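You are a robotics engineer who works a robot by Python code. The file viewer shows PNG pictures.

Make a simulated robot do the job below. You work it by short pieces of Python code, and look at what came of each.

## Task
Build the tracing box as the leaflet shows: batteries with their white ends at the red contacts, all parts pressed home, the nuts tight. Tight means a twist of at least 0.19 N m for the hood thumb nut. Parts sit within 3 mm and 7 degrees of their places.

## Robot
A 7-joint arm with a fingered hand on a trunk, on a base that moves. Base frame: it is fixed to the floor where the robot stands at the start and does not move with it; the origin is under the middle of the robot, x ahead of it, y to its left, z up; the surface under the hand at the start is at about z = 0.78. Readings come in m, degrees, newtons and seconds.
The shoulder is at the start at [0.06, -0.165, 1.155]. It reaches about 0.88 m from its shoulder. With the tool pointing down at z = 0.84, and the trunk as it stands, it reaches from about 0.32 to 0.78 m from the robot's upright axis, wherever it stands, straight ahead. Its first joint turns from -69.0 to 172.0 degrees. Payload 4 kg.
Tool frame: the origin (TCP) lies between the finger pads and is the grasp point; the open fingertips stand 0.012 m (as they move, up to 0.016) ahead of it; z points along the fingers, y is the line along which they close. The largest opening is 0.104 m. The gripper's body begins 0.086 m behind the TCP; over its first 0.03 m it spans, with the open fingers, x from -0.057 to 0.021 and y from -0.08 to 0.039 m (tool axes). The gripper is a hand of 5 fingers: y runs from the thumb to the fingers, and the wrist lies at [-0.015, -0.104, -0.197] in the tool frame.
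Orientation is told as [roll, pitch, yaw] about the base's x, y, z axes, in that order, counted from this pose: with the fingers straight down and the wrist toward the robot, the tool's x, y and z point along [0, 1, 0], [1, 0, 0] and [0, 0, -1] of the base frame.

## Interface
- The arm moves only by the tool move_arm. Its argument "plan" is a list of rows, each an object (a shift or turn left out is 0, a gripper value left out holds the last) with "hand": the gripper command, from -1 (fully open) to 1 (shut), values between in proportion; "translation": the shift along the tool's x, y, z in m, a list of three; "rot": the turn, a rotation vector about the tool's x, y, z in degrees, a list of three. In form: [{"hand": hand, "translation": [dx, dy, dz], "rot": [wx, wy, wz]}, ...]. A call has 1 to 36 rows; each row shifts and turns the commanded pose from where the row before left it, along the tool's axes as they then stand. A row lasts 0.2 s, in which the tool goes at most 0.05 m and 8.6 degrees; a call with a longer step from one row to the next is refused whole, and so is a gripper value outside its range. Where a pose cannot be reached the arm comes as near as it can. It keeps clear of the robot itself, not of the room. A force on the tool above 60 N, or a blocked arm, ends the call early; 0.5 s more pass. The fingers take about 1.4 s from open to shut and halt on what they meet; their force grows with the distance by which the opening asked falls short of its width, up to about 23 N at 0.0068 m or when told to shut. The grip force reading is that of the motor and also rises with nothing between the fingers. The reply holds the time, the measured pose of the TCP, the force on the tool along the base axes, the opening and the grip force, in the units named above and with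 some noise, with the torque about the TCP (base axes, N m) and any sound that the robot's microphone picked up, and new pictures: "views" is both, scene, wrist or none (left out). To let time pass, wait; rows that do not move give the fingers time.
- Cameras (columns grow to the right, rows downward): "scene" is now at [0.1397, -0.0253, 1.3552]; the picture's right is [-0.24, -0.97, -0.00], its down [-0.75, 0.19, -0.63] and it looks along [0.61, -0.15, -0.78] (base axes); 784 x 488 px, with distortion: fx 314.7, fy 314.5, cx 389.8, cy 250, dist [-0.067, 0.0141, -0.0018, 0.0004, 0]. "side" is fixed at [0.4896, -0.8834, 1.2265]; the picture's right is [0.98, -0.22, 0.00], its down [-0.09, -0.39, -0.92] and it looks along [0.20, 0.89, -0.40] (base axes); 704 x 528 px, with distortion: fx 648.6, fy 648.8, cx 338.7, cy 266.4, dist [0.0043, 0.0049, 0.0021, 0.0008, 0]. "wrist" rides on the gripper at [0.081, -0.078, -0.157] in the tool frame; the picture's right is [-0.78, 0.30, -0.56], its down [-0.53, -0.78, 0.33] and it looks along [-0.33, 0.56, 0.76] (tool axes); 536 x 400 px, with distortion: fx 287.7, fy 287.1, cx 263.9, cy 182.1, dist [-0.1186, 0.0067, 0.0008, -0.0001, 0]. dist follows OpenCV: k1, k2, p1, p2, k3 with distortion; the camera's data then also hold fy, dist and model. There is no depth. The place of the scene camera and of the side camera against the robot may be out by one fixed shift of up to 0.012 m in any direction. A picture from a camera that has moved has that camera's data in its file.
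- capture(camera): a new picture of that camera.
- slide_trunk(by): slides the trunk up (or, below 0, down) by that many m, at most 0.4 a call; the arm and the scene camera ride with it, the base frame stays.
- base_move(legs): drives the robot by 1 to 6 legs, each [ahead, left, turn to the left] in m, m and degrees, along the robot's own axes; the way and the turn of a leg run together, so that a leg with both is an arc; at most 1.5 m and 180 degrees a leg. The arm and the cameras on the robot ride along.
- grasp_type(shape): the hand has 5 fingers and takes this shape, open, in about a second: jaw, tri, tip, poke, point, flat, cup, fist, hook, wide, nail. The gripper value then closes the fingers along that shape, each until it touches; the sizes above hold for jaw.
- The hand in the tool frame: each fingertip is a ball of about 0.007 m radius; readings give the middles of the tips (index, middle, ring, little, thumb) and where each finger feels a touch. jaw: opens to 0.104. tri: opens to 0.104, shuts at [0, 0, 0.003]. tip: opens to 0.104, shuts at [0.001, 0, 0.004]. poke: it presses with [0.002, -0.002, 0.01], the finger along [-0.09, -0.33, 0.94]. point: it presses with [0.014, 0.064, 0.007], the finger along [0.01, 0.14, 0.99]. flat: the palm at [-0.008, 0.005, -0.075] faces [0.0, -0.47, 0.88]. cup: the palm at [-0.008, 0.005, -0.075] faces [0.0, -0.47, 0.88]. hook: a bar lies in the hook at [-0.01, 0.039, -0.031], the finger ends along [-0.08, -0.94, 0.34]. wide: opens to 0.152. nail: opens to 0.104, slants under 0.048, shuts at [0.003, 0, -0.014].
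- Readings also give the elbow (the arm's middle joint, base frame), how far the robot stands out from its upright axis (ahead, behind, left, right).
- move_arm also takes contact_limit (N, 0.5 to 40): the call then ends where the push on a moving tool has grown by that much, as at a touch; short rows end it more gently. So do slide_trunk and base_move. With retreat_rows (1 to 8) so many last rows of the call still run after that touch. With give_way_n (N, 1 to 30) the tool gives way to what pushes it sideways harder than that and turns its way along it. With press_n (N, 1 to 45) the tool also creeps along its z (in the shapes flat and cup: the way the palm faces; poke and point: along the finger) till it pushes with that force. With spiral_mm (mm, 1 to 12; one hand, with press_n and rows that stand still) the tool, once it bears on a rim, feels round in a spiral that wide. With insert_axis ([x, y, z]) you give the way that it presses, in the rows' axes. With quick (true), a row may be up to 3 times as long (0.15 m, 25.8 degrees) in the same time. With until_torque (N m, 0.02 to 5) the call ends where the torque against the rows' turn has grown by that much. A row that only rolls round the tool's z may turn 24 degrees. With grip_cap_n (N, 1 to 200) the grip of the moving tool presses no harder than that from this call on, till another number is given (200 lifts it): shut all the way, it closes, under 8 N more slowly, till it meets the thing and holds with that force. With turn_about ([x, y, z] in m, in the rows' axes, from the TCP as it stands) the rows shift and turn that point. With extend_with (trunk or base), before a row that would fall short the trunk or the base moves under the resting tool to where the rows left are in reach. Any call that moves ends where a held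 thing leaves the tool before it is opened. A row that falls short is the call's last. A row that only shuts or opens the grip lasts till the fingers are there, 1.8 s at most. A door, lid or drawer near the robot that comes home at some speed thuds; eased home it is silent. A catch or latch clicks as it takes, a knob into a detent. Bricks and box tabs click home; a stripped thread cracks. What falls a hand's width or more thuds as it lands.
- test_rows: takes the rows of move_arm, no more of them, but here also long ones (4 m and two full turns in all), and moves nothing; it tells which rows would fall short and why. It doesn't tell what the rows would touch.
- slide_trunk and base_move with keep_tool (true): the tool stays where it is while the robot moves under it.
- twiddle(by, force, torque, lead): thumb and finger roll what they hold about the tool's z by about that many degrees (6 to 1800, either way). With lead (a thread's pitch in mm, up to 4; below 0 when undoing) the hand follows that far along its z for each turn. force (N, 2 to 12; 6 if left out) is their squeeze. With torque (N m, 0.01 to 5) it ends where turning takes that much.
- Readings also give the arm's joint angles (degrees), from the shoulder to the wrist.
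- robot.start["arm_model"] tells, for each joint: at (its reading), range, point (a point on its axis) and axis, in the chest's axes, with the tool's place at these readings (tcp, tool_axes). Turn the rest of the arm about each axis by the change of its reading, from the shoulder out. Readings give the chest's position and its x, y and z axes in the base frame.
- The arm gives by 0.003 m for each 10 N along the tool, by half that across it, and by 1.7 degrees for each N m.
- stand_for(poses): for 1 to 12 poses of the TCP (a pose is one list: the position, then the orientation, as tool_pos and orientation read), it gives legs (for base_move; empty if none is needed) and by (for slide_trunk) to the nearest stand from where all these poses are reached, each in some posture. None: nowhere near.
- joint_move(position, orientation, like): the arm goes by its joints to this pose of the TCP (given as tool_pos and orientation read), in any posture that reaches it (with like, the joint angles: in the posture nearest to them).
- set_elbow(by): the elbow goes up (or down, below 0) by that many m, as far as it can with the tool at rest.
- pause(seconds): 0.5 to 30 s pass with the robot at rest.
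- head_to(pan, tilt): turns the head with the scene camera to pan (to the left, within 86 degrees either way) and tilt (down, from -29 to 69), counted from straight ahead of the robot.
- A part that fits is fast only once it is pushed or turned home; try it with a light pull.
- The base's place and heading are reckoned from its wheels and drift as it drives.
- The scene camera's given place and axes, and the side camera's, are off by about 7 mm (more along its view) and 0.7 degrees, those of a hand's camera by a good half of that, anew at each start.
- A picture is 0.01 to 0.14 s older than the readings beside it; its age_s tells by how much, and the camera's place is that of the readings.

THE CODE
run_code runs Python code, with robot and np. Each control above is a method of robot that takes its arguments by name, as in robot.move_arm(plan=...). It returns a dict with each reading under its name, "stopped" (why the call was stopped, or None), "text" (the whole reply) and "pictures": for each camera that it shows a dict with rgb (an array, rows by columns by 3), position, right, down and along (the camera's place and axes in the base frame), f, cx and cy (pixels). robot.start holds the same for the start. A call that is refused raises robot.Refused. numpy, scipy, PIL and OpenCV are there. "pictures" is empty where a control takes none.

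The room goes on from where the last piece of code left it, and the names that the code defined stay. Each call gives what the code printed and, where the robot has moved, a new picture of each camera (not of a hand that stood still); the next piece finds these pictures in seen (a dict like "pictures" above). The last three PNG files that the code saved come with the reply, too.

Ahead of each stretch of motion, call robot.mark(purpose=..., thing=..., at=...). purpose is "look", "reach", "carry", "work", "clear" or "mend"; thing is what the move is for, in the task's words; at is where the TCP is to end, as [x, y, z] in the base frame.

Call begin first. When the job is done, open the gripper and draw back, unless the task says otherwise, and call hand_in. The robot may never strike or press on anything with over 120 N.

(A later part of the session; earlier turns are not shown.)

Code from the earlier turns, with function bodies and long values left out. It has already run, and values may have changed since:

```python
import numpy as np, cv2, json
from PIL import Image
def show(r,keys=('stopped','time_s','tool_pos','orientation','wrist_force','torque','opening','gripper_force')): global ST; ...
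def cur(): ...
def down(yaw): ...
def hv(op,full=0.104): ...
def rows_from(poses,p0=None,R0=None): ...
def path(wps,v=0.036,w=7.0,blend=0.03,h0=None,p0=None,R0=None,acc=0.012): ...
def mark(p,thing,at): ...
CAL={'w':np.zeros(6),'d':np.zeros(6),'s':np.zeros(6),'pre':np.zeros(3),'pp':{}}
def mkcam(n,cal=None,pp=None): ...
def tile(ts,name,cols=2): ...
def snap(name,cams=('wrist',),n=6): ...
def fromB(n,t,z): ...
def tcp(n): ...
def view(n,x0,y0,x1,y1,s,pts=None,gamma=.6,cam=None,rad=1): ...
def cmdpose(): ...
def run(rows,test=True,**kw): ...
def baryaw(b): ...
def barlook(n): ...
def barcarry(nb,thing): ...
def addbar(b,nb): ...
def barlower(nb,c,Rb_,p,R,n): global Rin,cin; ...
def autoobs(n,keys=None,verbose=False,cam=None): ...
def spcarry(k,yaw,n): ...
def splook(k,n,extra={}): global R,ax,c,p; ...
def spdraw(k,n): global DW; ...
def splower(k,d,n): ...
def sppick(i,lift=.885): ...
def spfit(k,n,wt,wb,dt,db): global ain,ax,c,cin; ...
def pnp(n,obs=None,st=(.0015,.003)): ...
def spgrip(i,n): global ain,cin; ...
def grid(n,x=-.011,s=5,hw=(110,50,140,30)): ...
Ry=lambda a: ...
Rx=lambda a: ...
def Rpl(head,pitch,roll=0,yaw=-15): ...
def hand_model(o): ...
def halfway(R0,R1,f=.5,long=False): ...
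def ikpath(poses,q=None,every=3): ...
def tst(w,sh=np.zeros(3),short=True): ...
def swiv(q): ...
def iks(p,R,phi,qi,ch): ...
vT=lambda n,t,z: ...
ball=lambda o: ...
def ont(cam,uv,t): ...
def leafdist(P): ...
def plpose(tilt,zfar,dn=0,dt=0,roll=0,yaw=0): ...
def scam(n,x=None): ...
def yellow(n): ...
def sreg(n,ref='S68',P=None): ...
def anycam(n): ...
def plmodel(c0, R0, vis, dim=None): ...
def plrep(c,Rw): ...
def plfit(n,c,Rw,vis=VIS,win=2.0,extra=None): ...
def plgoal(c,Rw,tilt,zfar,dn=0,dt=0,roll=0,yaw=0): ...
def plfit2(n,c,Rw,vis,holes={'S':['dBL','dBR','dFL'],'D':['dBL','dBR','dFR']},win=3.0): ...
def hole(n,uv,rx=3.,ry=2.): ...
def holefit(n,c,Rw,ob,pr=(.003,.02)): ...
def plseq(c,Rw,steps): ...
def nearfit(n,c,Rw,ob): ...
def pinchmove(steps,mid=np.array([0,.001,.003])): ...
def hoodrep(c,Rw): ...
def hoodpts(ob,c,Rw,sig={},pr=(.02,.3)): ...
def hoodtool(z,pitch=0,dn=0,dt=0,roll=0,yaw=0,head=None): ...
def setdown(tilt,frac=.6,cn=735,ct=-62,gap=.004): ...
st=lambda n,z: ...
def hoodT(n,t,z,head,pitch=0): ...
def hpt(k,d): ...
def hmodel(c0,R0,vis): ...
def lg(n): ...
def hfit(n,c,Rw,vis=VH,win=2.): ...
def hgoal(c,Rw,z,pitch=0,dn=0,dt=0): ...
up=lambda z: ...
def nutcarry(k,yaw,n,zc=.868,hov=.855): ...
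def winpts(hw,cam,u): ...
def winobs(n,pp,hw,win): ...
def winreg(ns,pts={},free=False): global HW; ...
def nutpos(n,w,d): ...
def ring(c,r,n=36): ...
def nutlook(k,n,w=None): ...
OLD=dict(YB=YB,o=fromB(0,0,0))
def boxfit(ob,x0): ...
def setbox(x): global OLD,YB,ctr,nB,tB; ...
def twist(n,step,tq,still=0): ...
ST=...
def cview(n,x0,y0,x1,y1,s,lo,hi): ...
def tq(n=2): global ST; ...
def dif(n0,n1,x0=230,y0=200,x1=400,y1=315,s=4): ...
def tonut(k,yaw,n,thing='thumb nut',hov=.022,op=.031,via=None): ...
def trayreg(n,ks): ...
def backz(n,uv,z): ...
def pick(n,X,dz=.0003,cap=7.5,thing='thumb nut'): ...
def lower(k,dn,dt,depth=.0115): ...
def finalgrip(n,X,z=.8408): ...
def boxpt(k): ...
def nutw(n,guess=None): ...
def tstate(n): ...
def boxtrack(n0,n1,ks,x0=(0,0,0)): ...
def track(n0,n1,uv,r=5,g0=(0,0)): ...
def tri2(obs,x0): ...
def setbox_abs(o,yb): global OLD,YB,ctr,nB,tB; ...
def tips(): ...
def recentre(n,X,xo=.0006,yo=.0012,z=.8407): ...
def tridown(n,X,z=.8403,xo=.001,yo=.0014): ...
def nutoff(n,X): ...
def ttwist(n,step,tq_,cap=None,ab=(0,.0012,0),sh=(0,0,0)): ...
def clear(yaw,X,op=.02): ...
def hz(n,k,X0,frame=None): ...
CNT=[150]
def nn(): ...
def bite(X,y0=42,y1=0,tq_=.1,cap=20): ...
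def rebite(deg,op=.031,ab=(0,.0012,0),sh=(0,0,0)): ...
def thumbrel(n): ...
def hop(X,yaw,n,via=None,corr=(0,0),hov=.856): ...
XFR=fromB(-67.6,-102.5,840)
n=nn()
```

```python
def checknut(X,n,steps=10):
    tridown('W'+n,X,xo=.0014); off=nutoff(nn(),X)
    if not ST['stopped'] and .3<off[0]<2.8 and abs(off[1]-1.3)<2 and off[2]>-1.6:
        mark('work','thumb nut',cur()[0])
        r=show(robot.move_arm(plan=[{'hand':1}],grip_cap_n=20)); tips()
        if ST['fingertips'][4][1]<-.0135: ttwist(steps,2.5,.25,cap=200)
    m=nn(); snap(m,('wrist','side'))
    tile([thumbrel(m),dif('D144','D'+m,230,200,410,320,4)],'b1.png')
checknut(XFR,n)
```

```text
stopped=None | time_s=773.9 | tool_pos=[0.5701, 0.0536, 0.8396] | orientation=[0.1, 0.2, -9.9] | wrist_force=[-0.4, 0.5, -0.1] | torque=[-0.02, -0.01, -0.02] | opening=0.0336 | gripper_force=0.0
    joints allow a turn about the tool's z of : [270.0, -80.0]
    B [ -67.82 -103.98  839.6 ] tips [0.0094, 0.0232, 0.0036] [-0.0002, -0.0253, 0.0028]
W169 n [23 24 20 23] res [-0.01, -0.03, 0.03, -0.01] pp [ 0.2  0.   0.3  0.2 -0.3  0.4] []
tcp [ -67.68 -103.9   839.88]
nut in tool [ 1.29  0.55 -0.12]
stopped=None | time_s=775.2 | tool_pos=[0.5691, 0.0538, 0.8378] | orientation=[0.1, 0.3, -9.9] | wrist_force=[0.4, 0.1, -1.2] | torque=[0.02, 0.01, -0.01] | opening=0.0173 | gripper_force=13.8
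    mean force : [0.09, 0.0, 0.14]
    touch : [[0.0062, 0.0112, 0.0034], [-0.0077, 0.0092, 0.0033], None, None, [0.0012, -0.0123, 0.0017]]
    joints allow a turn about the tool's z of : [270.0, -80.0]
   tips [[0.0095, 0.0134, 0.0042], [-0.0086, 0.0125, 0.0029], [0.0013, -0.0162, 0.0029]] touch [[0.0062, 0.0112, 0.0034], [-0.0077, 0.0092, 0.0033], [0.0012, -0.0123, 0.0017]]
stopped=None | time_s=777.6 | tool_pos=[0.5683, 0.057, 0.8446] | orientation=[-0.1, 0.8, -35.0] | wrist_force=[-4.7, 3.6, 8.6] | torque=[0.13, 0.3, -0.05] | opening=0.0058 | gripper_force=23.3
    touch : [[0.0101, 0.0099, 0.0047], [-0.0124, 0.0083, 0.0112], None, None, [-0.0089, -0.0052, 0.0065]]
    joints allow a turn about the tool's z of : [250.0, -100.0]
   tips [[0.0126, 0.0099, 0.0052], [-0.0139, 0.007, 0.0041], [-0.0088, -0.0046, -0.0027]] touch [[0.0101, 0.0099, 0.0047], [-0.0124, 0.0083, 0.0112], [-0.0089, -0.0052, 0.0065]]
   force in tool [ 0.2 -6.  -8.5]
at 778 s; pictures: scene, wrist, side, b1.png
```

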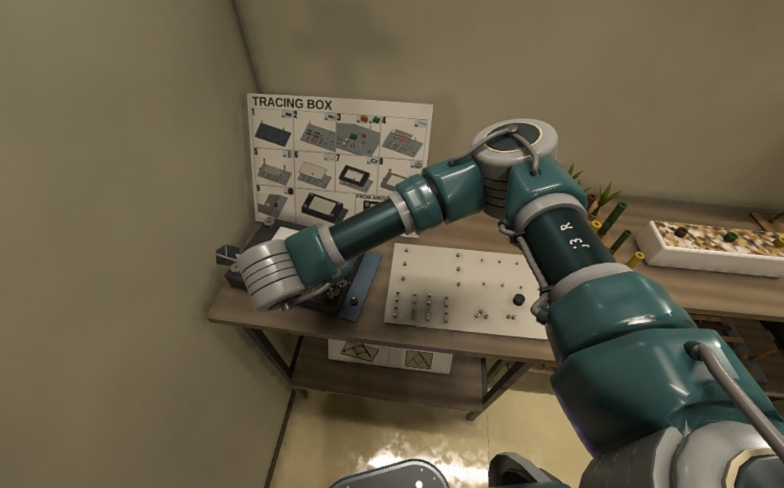

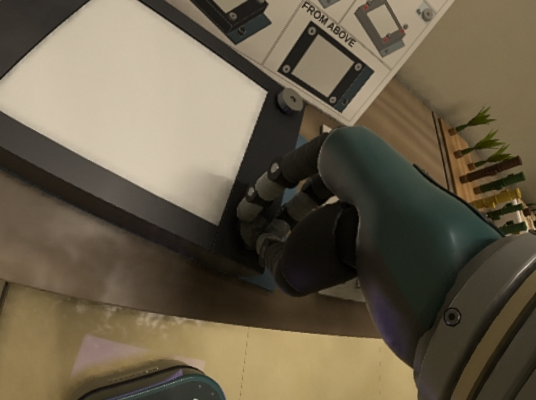

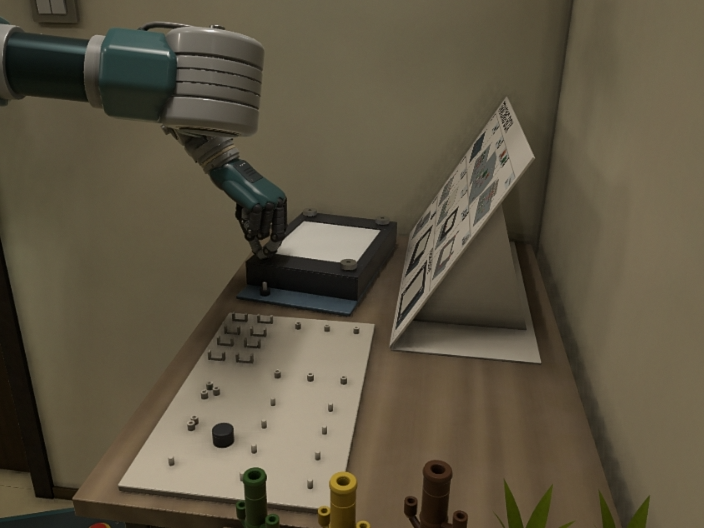

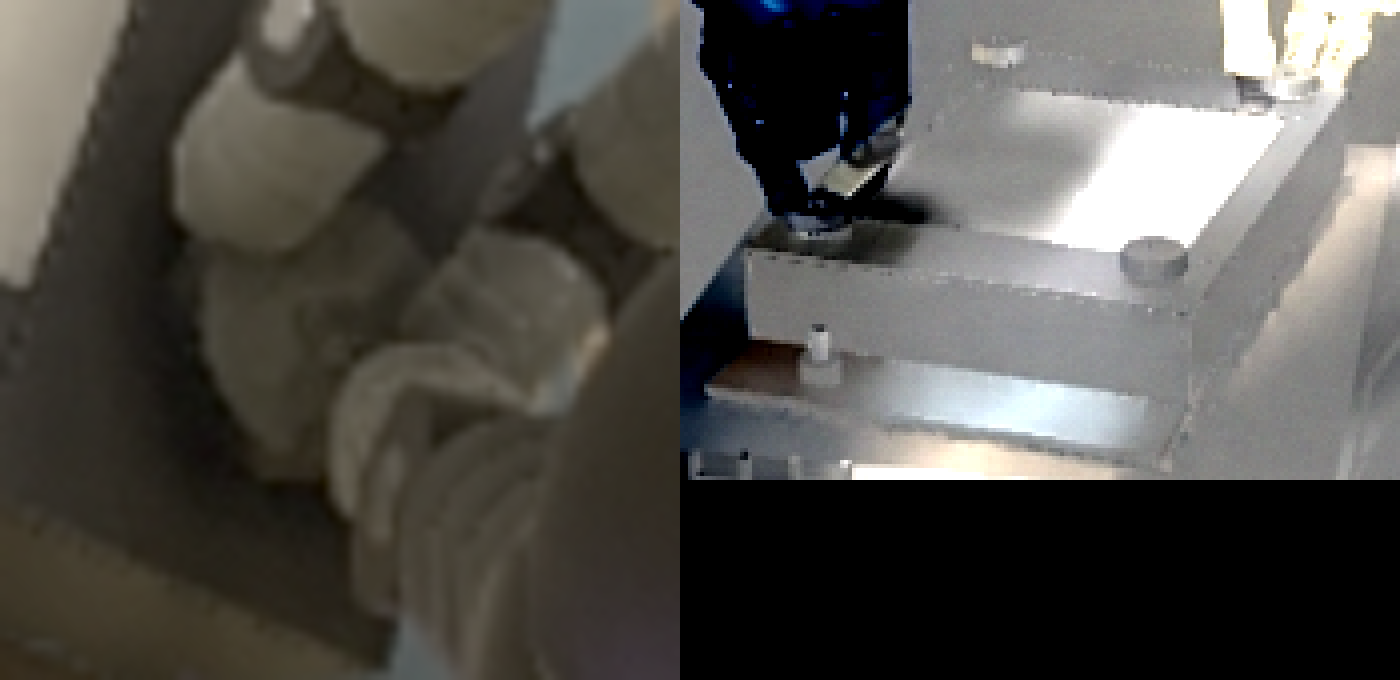

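```python
pc,Rc,_=cmdpose(); p,R=cur(); print(pc,p)
mark('mend','thumb nut',np.r_[XFR[:2],.8412])
Rb=down(-12); tg=np.r_[(XFR-Rb[:,1]*.0013-Rb[:,0]*.0014)[:2],.855]
dz=.850-pc[2]
rows=[{'translation':[float(v) for v in Rc.T@[0,0,dz*.7]],'hand':hv(.016)},{'translation':[float(v) for v in Rc.T@[0,0,dz*.3+.002]],'hand':hv(.032)}]
p1=pc+[0,0,dz+.002]
rows+=rows_from(path([(tg,Rb)],p0=p1,R0=Rc,acc=.02),p1,Rc)+[{'translation':[0,0,0]}]
run(rows); tips(); n=nn(); nutoff(n,XFR)
pc,Rc,_=cmdpose(); print('cmd-measured',(pc-cur()[0])*1e3)
tile([view('W'+n,215,190,300,275,8,pts=ring(XFR,.0123,24)),dif('D168','D'+n,230,200,410,320,4)],'b1.png')
```

```text
[0.5704 0.0538 0.8402] [0.5683 0.057  0.8446]
stopped=None | time_s=779.5 | tool_pos=[0.5695, 0.0555, 0.8556] | orientation=[0.1, 0.2, -11.8] | wrist_force=[0.2, 0.6, -0.9] | torque=[-0.01, -0.01, 0.0] | opening=0.0331 | gripper_force=0.1
    joints allow a turn about the tool's z of : [270.0, -80.0]
    B [ -69.28 -102.63  855.6 ] q [90.0, 21.9, -110.4, 119.8, -134.6, 88.0, -62.7] elbow [0.4935, -0.2391, 1.151]
   tips [[0.0078, 0.022, 0.0039], [-0.0089, 0.023, 0.0036], [0.0, -0.0241, 0.0024]] touch None
W171 n [24 24 24 24] res [-0.0, 0.0, -0.0, -0.0] pp [ -3.2   0.2  -1.1  -0.5  -0.7 -13.6] []
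tcp [ -72.19 -104.01  854.46]
nut in tool [ 0.07  4.87 14.45]
cmd-measured [ 0.0513 -1.0082 -1.1822]
at 780 s; pictures: scene, wrist, side, b1.png
```

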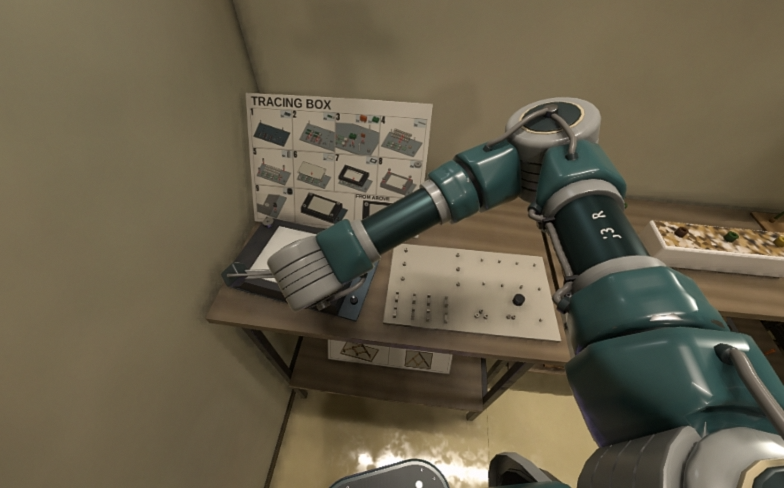

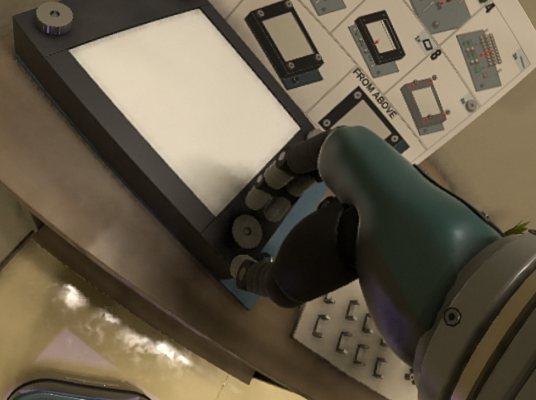

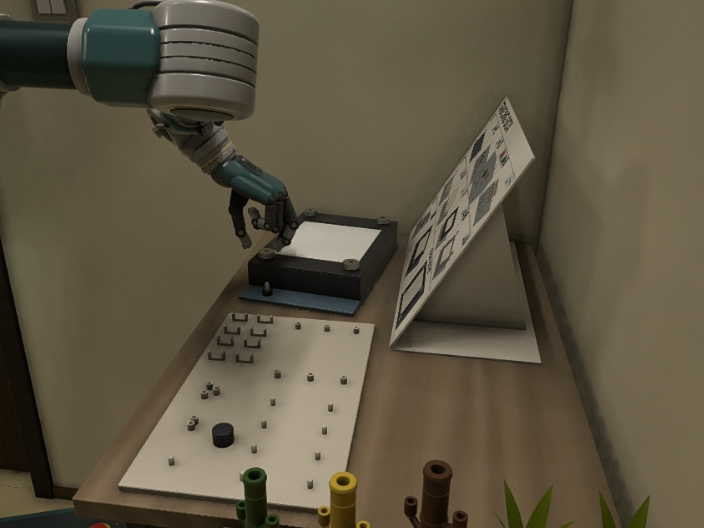

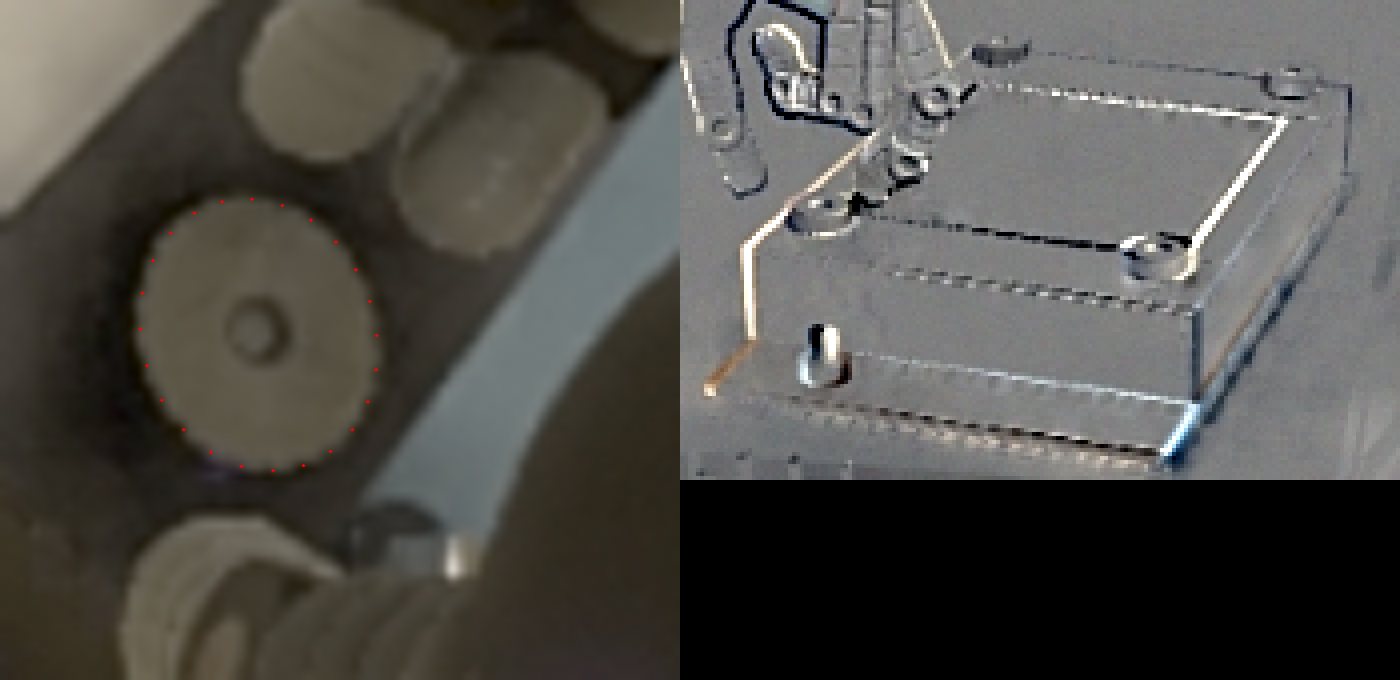

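```python
KS2=['sFL','sBL','sBR','shaft','cFR','cBR','oFL','oFR','oBR','oBL','wBR','wBL']
x=boxfit(boxtrack('D168','D171',KS2,(1.5,1,.8)),[1.5,1,.8]); setbox(x); NOW=(OLD['o'].copy(),OLD['YB'])
XFR=fromB(-67.6,-102.6,840); XBR=fromB(67.7,-102.87,840)
CAL['pp'].pop('W171'); winreg(['W171']); p,R=tcp('W171'); print('nut in tool',(R.T@(XFR-p)*1e3).round(2))
tridown('W171',XFR,z=.8415,xo=.0014); off=nutoff(nn(),XFR)
pc,Rc,_=cmdpose(); print('cmd-measured',(pc-cur()[0])*1e3)
if not ST['stopped'] and .3<off[0]<2.8 and abs(off[1]-1.3)<2 and .3<off[2]<2.6:
    mark('work','thumb nut',cur()[0])
    r=show(robot.move_arm(plan=[{'hand':1}],grip_cap_n=20)); tips(); off=nutoff(nn(),XFR)
n=str(CNT[0]); Image.fromarray(thumbrel(n)).save('b1.png')
```

```text
sFL [308.8 210.4] [ 0.45 -0.25] 2.6
sBL [381.  218.4] [ 0.68 -0.29] 1.2
sBR [347.7 262.7] [ 2.25 -0.16] 1.5
shaft [264.4 282.5] [2.46 0.53] 2.1
cFR [236.4 296.5] [2.44 0.49] 1.3
cBR [350.  313.3] [ 2.87 -0.06] 1.4
oFL [302.4 210.7] [ 0.97 -0.19] 2.4
oFR [245.  260.9] [2.25 0.19] 1.7
oBR [357.7 276.6] [ 2.59 -0.14] 0.7
oBL [396.6 221.3] [ 0.77 -0.25] 0.5
wBR [354.3 263.7] [ 2.13 -0.36] 2.1
wBL [380.8 228.2] [ 1.03 -0.25] 2.5
[2.2  0.97 0.57] [ 0.2  0.3  0.2  0.1  0.1  0.  -0.1 -0.3 -0.1 -0.2  0.1 -0.1 -0.5  0.2 -0.2  0.1  0.  -0.1 -0.  -0.   0.1  0.2 -0.   0. ]
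W171 n [24 24 24 24] res [0.0, -0.0, -0.0, 0.0] pp [-0.3 -1.1 -1.1 -0.9 -0.5 -4. ] []
nut in tool [-0.09  4.89 14.51]
stopped=None | time_s=780.6 | tool_pos=[0.5726, 0.0514, 0.8425] | orientation=[0.1, 0.2, -11.9] | wrist_force=[-0.8, 0.1, -0.1] | torque=[-0.01, 0.01, -0.03] | opening=0.0331 | gripper_force=0.0
    joints allow a turn about the tool's z of : [270.0, -80.0]
    B [ -67.79 -104.95  842.5 ] tips [0.0078, 0.022, 0.0039] [0.0, -0.0241, 0.0024]
W172 n [23 24 18 24] res [-0.0, -0.0, -0.0, -0.0] pp [ 0.1  0.3 -0.3 -0.4  0.5 -0.9] []
tcp [ -67.91 -104.64  842.15]
nut in tool [1.85 0.9  2.15]
cmd-measured [-0.0187  0.8812 -1.0742]
stopped=None | time_s=781.7 | tool_pos=[0.5727, 0.0514, 0.8422] | orientation=[0.1, 0.3, -12.1] | wrist_force=[1.1, 0.0, 1.1] | torque=[0.02, -0.04, -0.04] | opening=0.0167 | gripper_force=16.4
    mean force : [0.55, -0.67, 0.54]
    touch : [[0.0081, 0.0122, 0.0039], [-0.0058, 0.0099, 0.004], None, None, [0.0011, -0.0123, 0.0028]]
    joints allow a turn about the tool's z of : [270.0, -80.0]
   tips [[0.009, 0.0158, 0.0037], [-0.0085, 0.0142, 0.0044], [-0.0004, -0.0163, 0.0024]] touch [[0.0081, 0.0122, 0.0039], [-0.0058, 0.0099, 0.004], [0.0011, -0.0123, 0.0028]]
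W173 n [23 24 18 24] res [0.0, 0.01, 0.01, -0.03] pp [ 0.1  0.5 -0.2 -1.2 -1.8  1.6] []
tcp [ -67.85 -104.44  842.  ]
nut in tool [1.68 0.79 2.  ]
at 782 s; pictures: scene, wrist, side, b1.png
```

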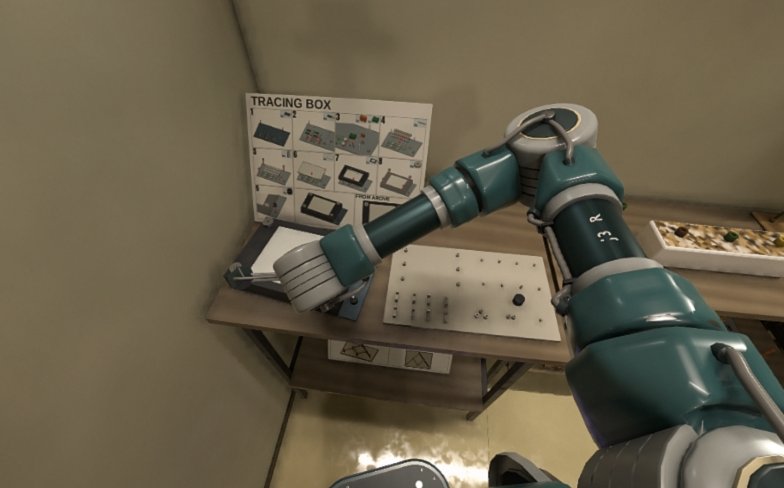

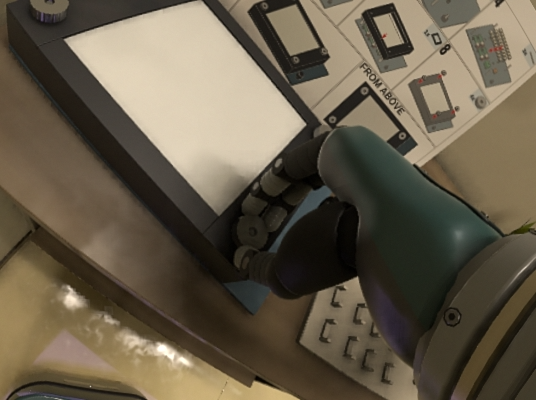

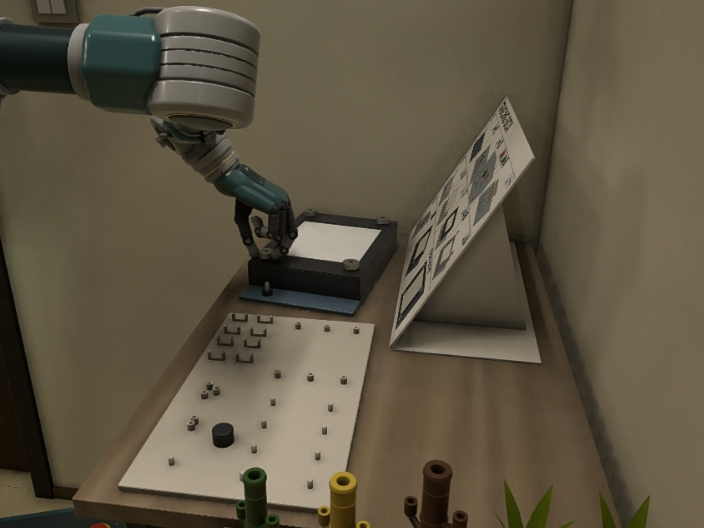

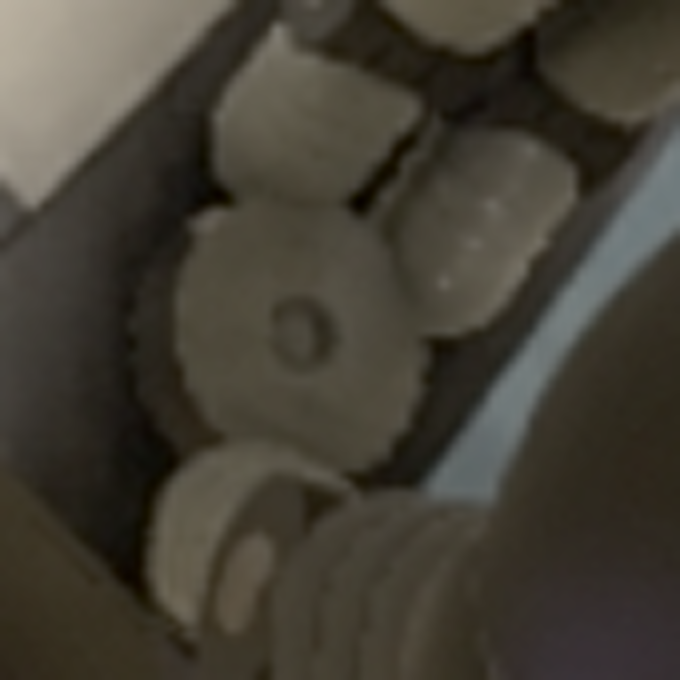

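```python
ttwist(5,2.5,.25,sh=(0,0,.0005)); off=nutoff(nn(),XFR)
n=str(CNT[0]); u,v=mkcam('D'+n).proj(XFR)[0].astype(int)
tile([thumbrel(n),view('D'+n,u-30,v-35,u+30,v+20,12)],'b1.png')
```

```text
stopped=None | time_s=783.2 | tool_pos=[0.5725, 0.0519, 0.8424] | orientation=[0.4, 0.2, -24.4] | wrist_force=[-0.7, -1.8, 2.0] | torque=[0.01, 0.03, 0.05] | opening=0.0157 | gripper_force=19.9
    touch : [[0.0068, 0.0107, 0.004], [-0.0065, 0.0093, 0.0024], None, None, [-0.0024, -0.0113, 0.0015]]
    joints allow a turn about the tool's z of : [260.0, -90.0]
   tips [[0.0092, 0.0154, 0.0041], [-0.0098, 0.0145, 0.0029], [-0.0014, -0.0157, 0.0023]] touch [[0.0068, 0.0107, 0.004], [-0.0065, 0.0093, 0.0024], [-0.0024, -0.0113, 0.0015]]
   force in tool [-1.9  0.1 -2. ]
W174 n [20 24 17 24] res [0.07, 0.0, -0.01, -0.01] pp [ 0.   1.2 -1.1 -1.6 -2.1  1. ] []
tcp [ -68.7  -103.52  841.28]
nut in tool [0.81 1.17 1.28]
at 783 s; pictures: scene, wrist, side, b1.png
```

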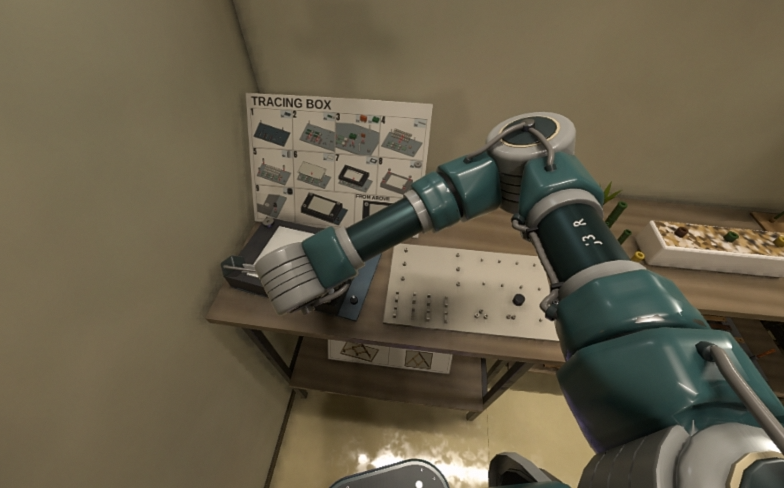

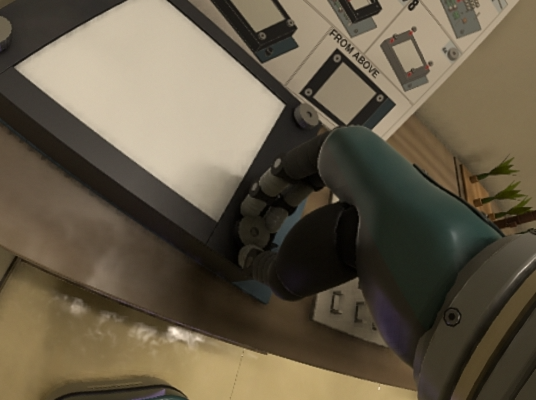

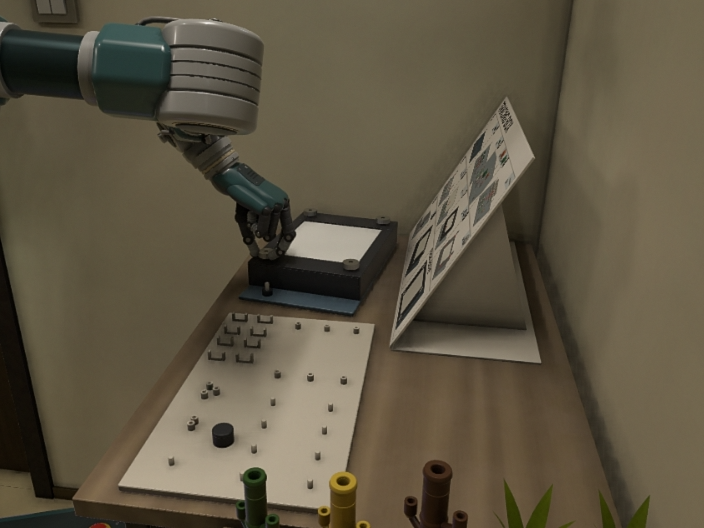

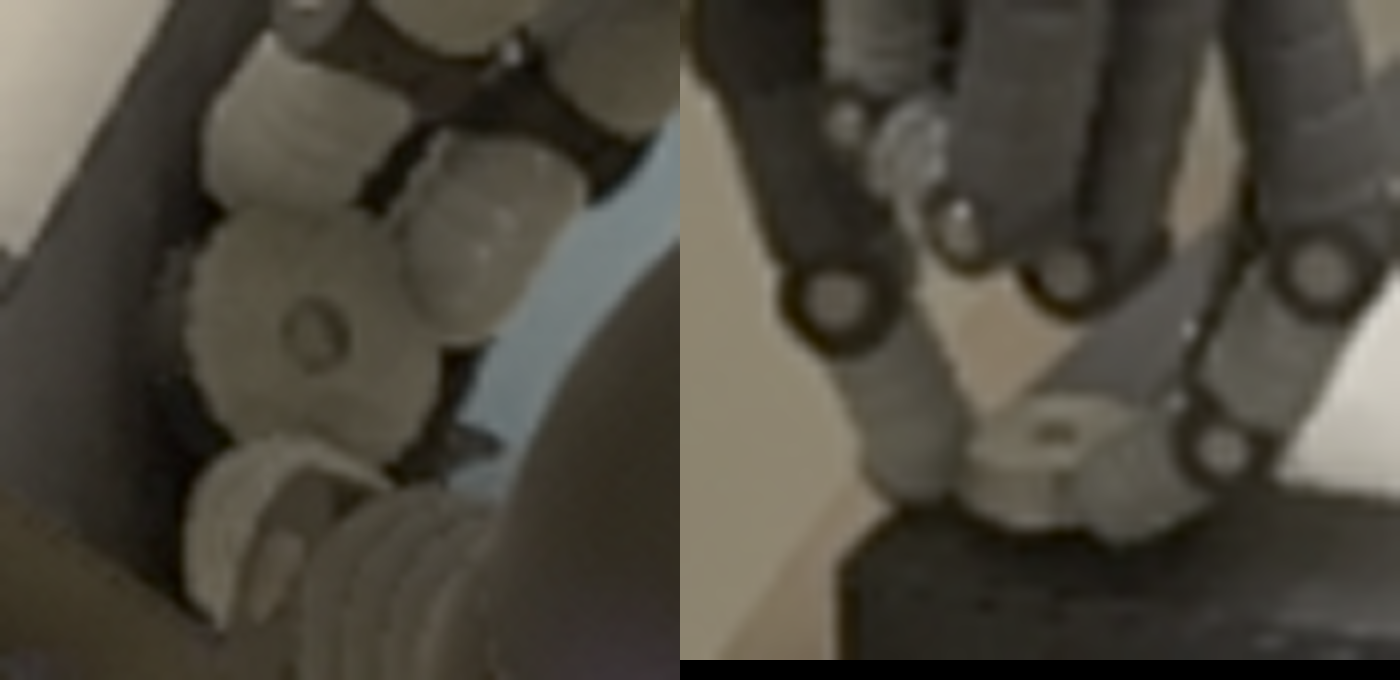

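```python
ttwist(5,2.5,.2,sh=(0,0,.0003)); off=nutoff(nn(),XFR)
n=str(CNT[0]); tile([thumbrel(n),view('D'+n,u-30,v-35,u+30,v+20,12)],'b1.png')
```

```text
stopped=None | time_s=785.0 | tool_pos=[0.5724, 0.0518, 0.8423] | orientation=[0.2, 0.1, -36.6] | wrist_force=[-0.4, -0.1, 1.5] | torque=[0.0, 0.0, 0.18] | opening=0.0154 | gripper_force=20.2
    touch : [[0.0076, 0.0125, 0.0037], [-0.0069, 0.0101, 0.0028], None, None, [-0.0007, -0.0105, 0.0024]]
    joints allow a turn about the tool's z of : [250.0, -100.0]
   tips [[0.0092, 0.0154, 0.0041], [-0.0097, 0.0125, 0.0033], [-0.0014, -0.0157, 0.0023]] touch [[0.0076, 0.0125, 0.0037], [-0.0069, 0.0101, 0.0028], [-0.0007, -0.0105, 0.0024]]
   force in tool [-0.3 -0.3 -1.5]
W175 n [19 20 12 24] res [-0.05, 0.01, 0.01, -0.03] pp [ 0.1  1.4 -1.   0.3  0.8  6.3] []
tcp [ -68.73 -103.46  841.26]
nut in tool [0.99 1.02 1.26]
at 785 s; pictures: scene, wrist, side, b1.png
```

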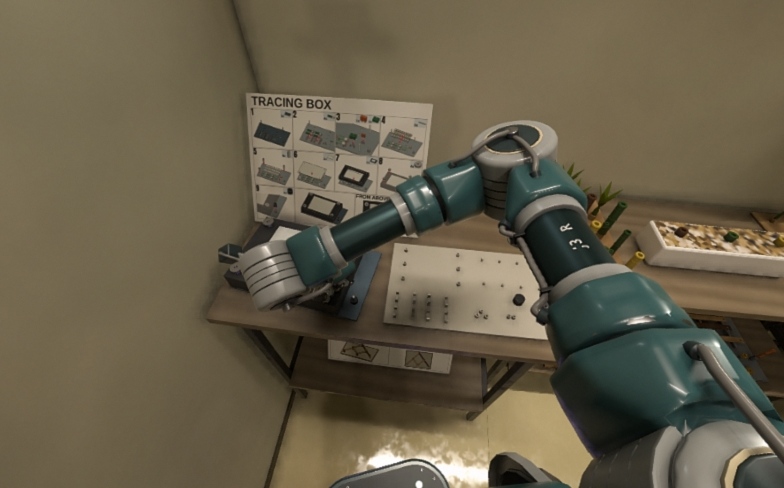

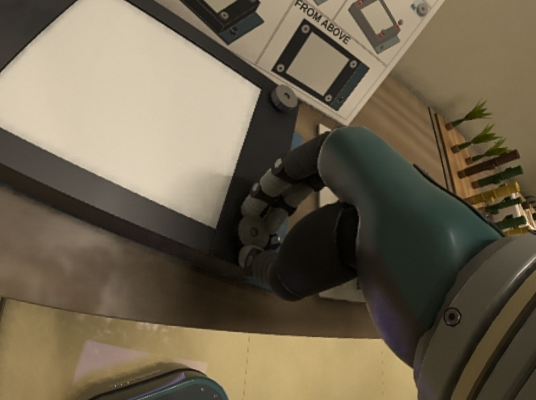

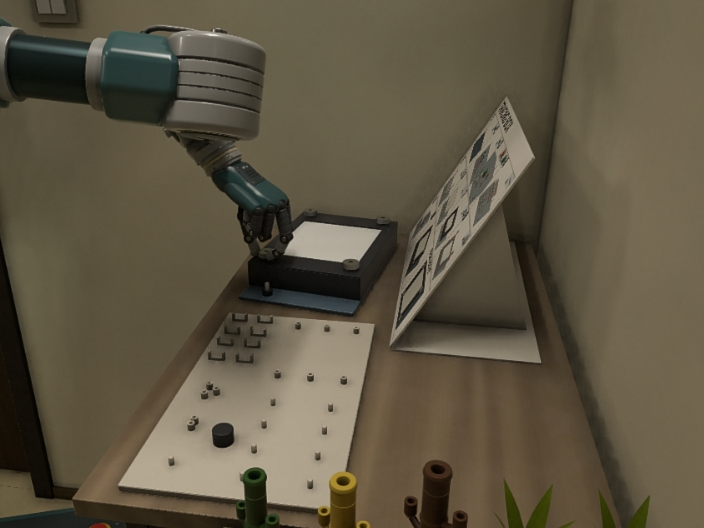

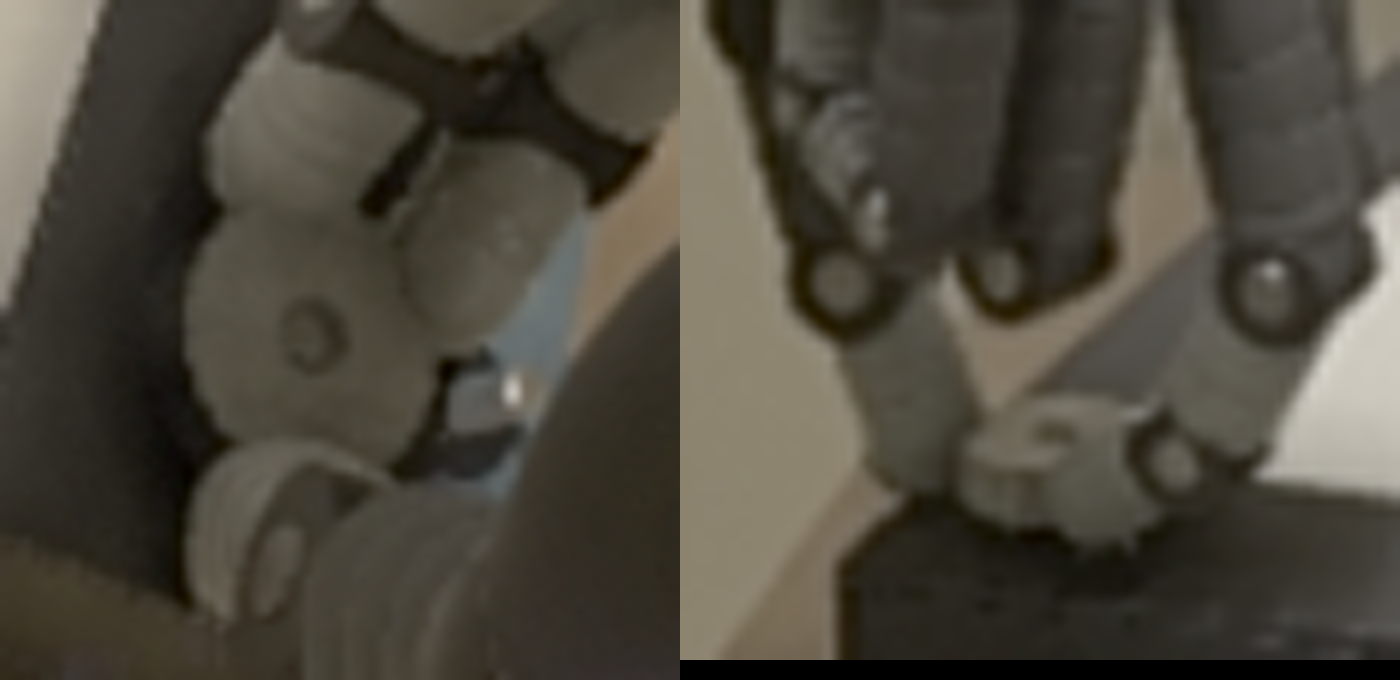

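```python
ttwist(3,2.4,.08,cap=200); tq(2); tips(); off=nutoff(nn(),XFR)
n=str(CNT[0]); tile([thumbrel(n),view('D'+n,u-30,v-35,u+30,v+20,12)],'b1.png')
```

```text
stopped=None | time_s=786.0 | tool_pos=[0.5722, 0.0519, 0.8421] | orientation=[0.2, 0.1, -43.8] | wrist_force=[-1.2, -0.9, 1.9] | torque=[-0.02, -0.03, 0.22] | opening=0.0151 | gripper_force=22.8
    touch : [[0.0074, 0.0114, 0.0031], [-0.0075, 0.0101, 0.0033], None, None, [-0.0001, -0.0124, 0.0034]]
    joints allow a turn about the tool's z of : [240.0, -110.0]
   tips [[0.0101, 0.0144, 0.004], [-0.009, 0.0135, 0.0034], [-0.0012, -0.0154, 0.0033]] touch [[0.0074, 0.0114, 0.0031], [-0.0075, 0.0101, 0.0033], [-0.0001, -0.0124, 0.0034]]
   force in tool [-1.5 -0.2 -1.9]
    [0.01, -0.05, 0.21] [-1.76, -1.28, 1.92] 23.5
    [-0.02, -0.04, 0.2] [-2.36, -1.58, 1.66] 22.4
   tips [[0.0101, 0.0144, 0.004], [-0.009, 0.0135, 0.0034], [-0.0012, -0.0154, 0.0033]] touch [[0.0081, 0.0121, 0.0049], [-0.007, 0.0098, 0.0025], [-0.0001, -0.0103, 0.0015]]
W176 n [19 19  8 24] res [0.0, 0.05, -0.0, -0.04] pp [ 0.1  1.3 -1.2 -0.6 -0.1  0.4] []
tcp [ -69.09 -103.61  840.94]
nut in tool [1.34 1.2  0.94]
at 787 s; pictures: scene, wrist, side, b1.png
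```

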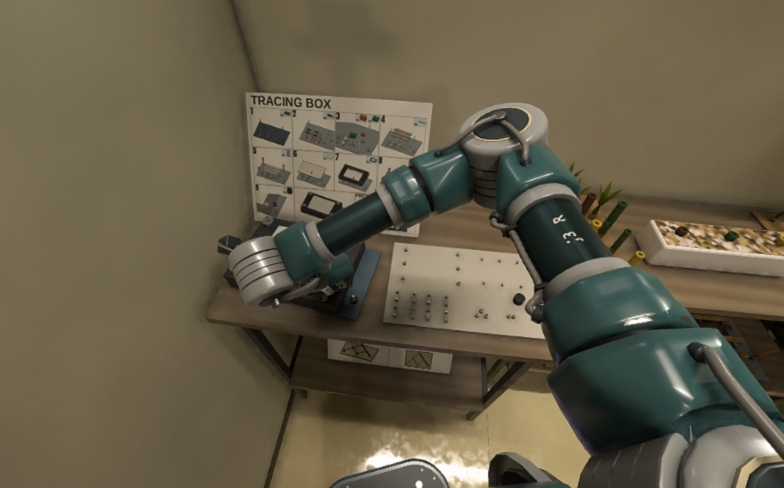

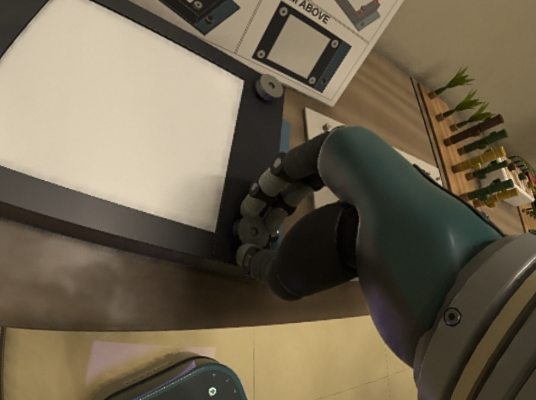

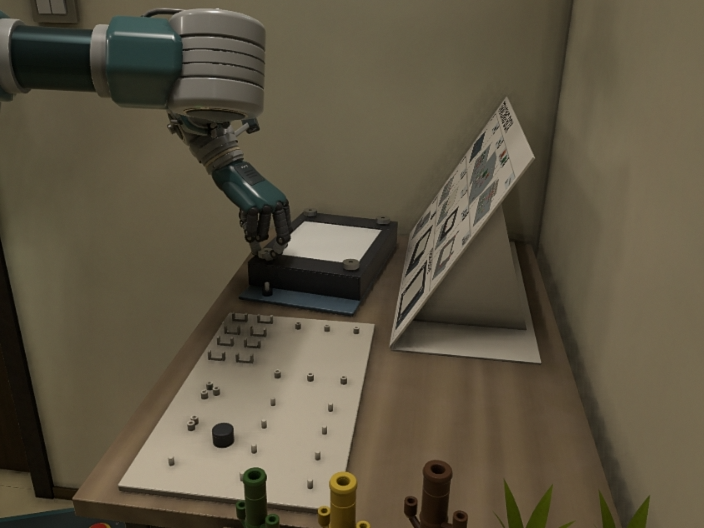

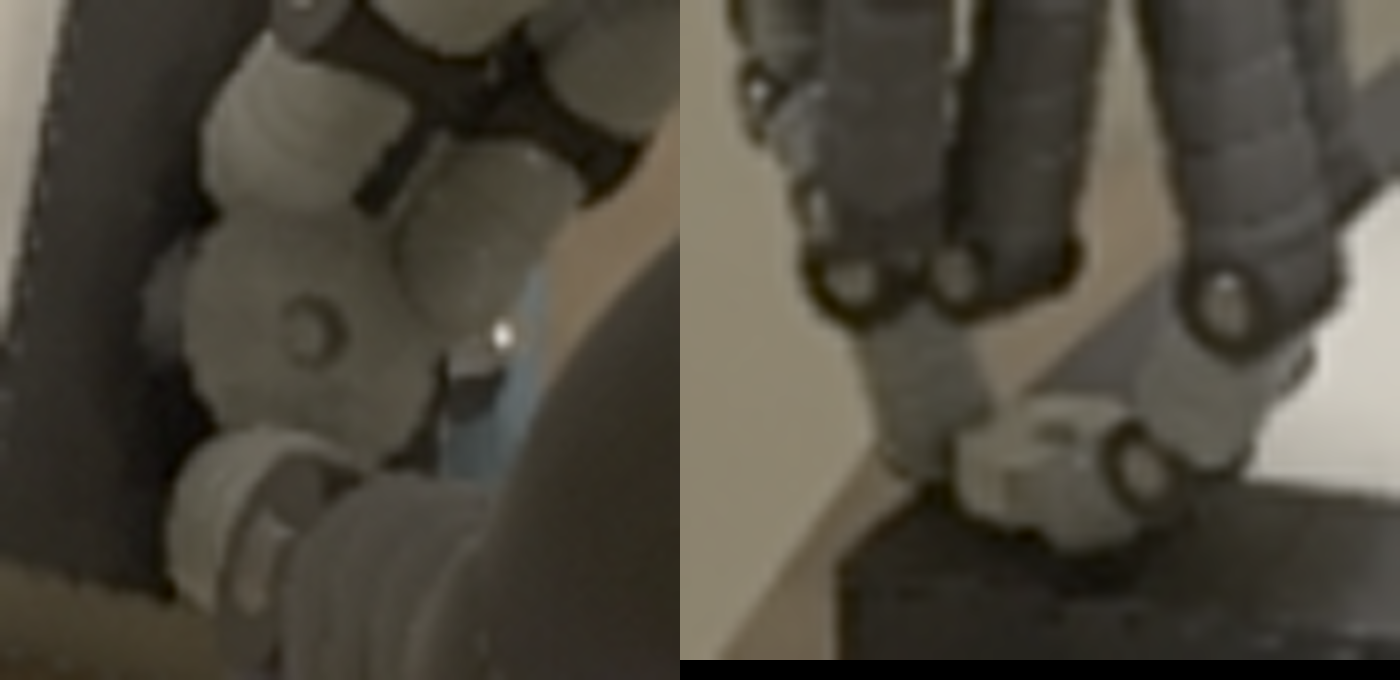

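```python
ttwist(3,2,.06); tq(2); tips(); off=nutoff(nn(),XFR)
n=str(CNT[0]); tile([thumbrel(n),view('D'+n,u-30,v-35,u+30,v+20,12)],'b1.png')
```

```text
stopped=None | time_s=787.9 | tool_pos=[0.572, 0.0521, 0.8421] | orientation=[0.2, 0.4, -49.7] | wrist_force=[-3.1, -0.9, 2.8] | torque=[0.01, -0.03, 0.24] | opening=0.0146 | gripper_force=23.2
    touch : [[0.0081, 0.0122, 0.0037], [-0.0069, 0.0099, 0.0036], None, None, [0.0003, -0.0102, 0.0023]]
    joints allow a turn about the tool's z of : [230.0, -120.0]
   tips [[0.0101, 0.0144, 0.004], [-0.009, 0.0135, 0.0034], [0.0002, -0.0169, 0.0022]] touch [[0.0081, 0.0122, 0.0037], [-0.0069, 0.0099, 0.0036], [0.0003, -0.0102, 0.0023]]
   force in tool [-2.9 -1.3 -2.8]
    [-0.04, -0.03, 0.22] [-2.18, -1.98, 1.38] 22.7
    [-0.01, -0.04, 0.21] [-2.19, -1.9, 1.95] 23.4
   tips [[0.0101, 0.0144, 0.004], [-0.009, 0.0135, 0.0034], [0.0008, -0.0164, 0.0034]] touch [[0.0081, 0.0121, 0.0042], [-0.0078, 0.0098, 0.0028], [0.0019, -0.0131, 0.0029]]
W177 n [20 18  2 24] res [0.02, -0.07, -0.16, -0.03] pp [ 0.1  0.2 -0.9 -0.8 -0.3 -0.6] []
tcp [ -69.42 -103.57  841.19]
nut in tool [1.55 1.37 1.19]
at 789 s; pictures: scene, wrist, side, b1.png
```

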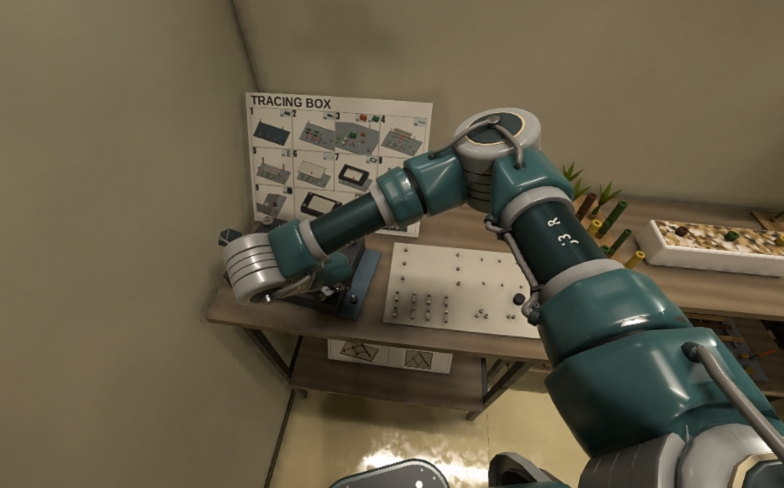

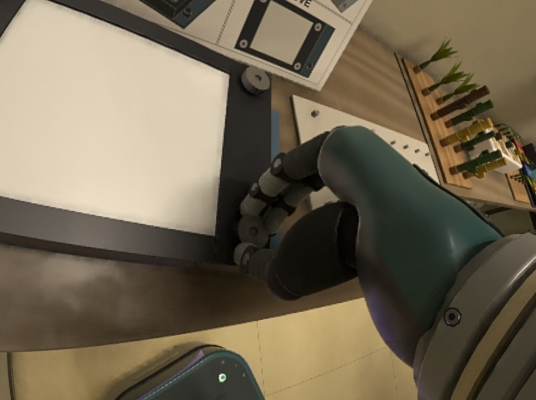

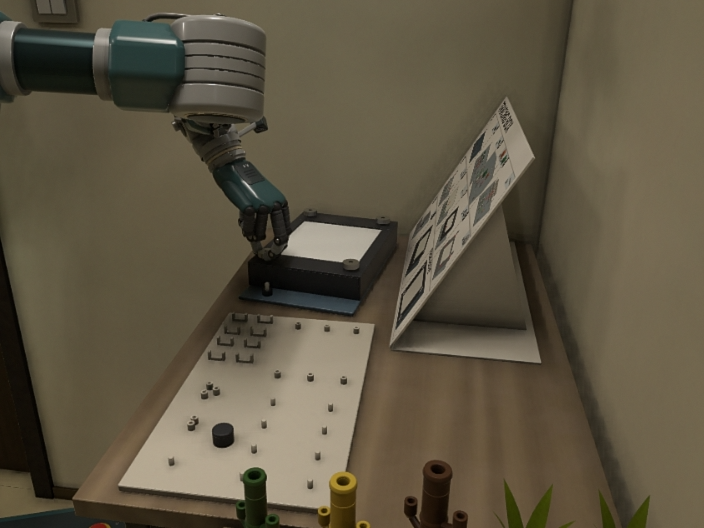

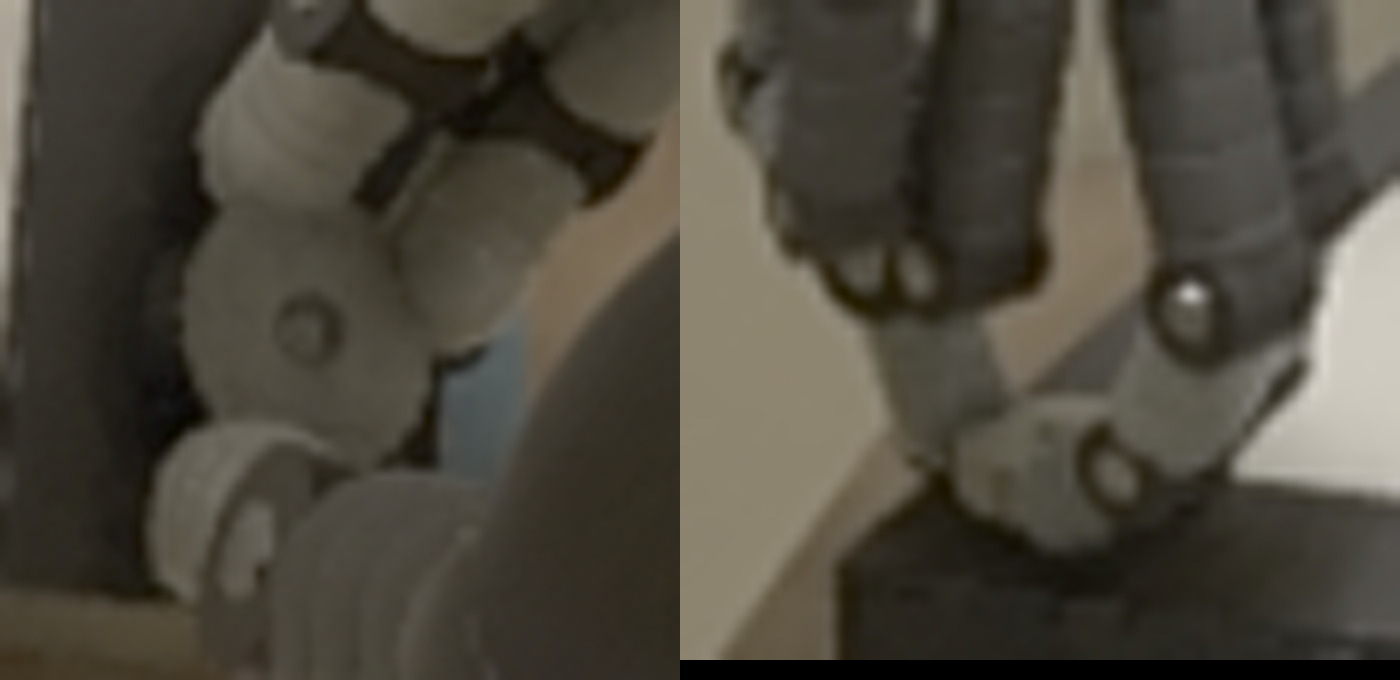

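```python
n=nn(); hop(XBR,-25,n)
tile([view('W'+n,215,190,300,275,8,pts=ring(XBR,.0123,24)),dif('D171','D'+n,230,200,410,320,4)],'b1.png')
pc,Rc,_=cmdpose(); print('cmd-measured',(pc-cur()[0])*1e3)
```

```text
stopped=None | time_s=790.4 | tool_pos=[0.5723, 0.0536, 0.8416] | orientation=[0.2, 0.5, -50.1] | wrist_force=[0.4, 1.4, 0.3] | torque=[0.01, -0.01, -0.04] | opening=0.0331 | gripper_force=0.1
    mean force : [-0.66, -0.75, 0.51]
    joints allow a turn about the tool's z of : [230.0, -120.0]
    B [ -69.13 -103.18  841.6 ] q [87.4, 11.8, -108.3, 106.6, -118.1, 103.7, -32.7] elbow [0.5074, -0.182, 1.136]
stopped=None | time_s=792.6 | tool_pos=[0.6911, -0.0142, 0.8561] | orientation=[-0.2, 0.0, -24.9] | wrist_force=[-0.7, 0.4, -0.1] | torque=[-0.02, -0.01, 0.0] | opening=0.0331 | gripper_force=0.1
    joints allow a turn about the tool's z of : [270.0, -60.0]
    B [  67.65 -104.36  856.1 ] q [93.8, 25.2, -114.0, 99.7, -128.1, 77.4, -69.5] elbow [0.485, -0.2568, 1.1788]
   tips [[0.009, 0.0227, 0.0042], [-0.0094, 0.0228, 0.0026], [-0.0003, -0.0245, 0.0026]] touch None
W178 n [24  0  2 20] res [0.0, None, -0.02, -0.06] pp [-0.6  0.3 -0.6 -0.3 -0.  -1. ] []
tcp [  66.94 -104.37  855.53]
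nut in tool [ 1.5   0.87 15.53]
cmd-measured [-1.0527  0.3689  0.6485]
at 793 s; pictures: scene, wrist, side, b1.png
```

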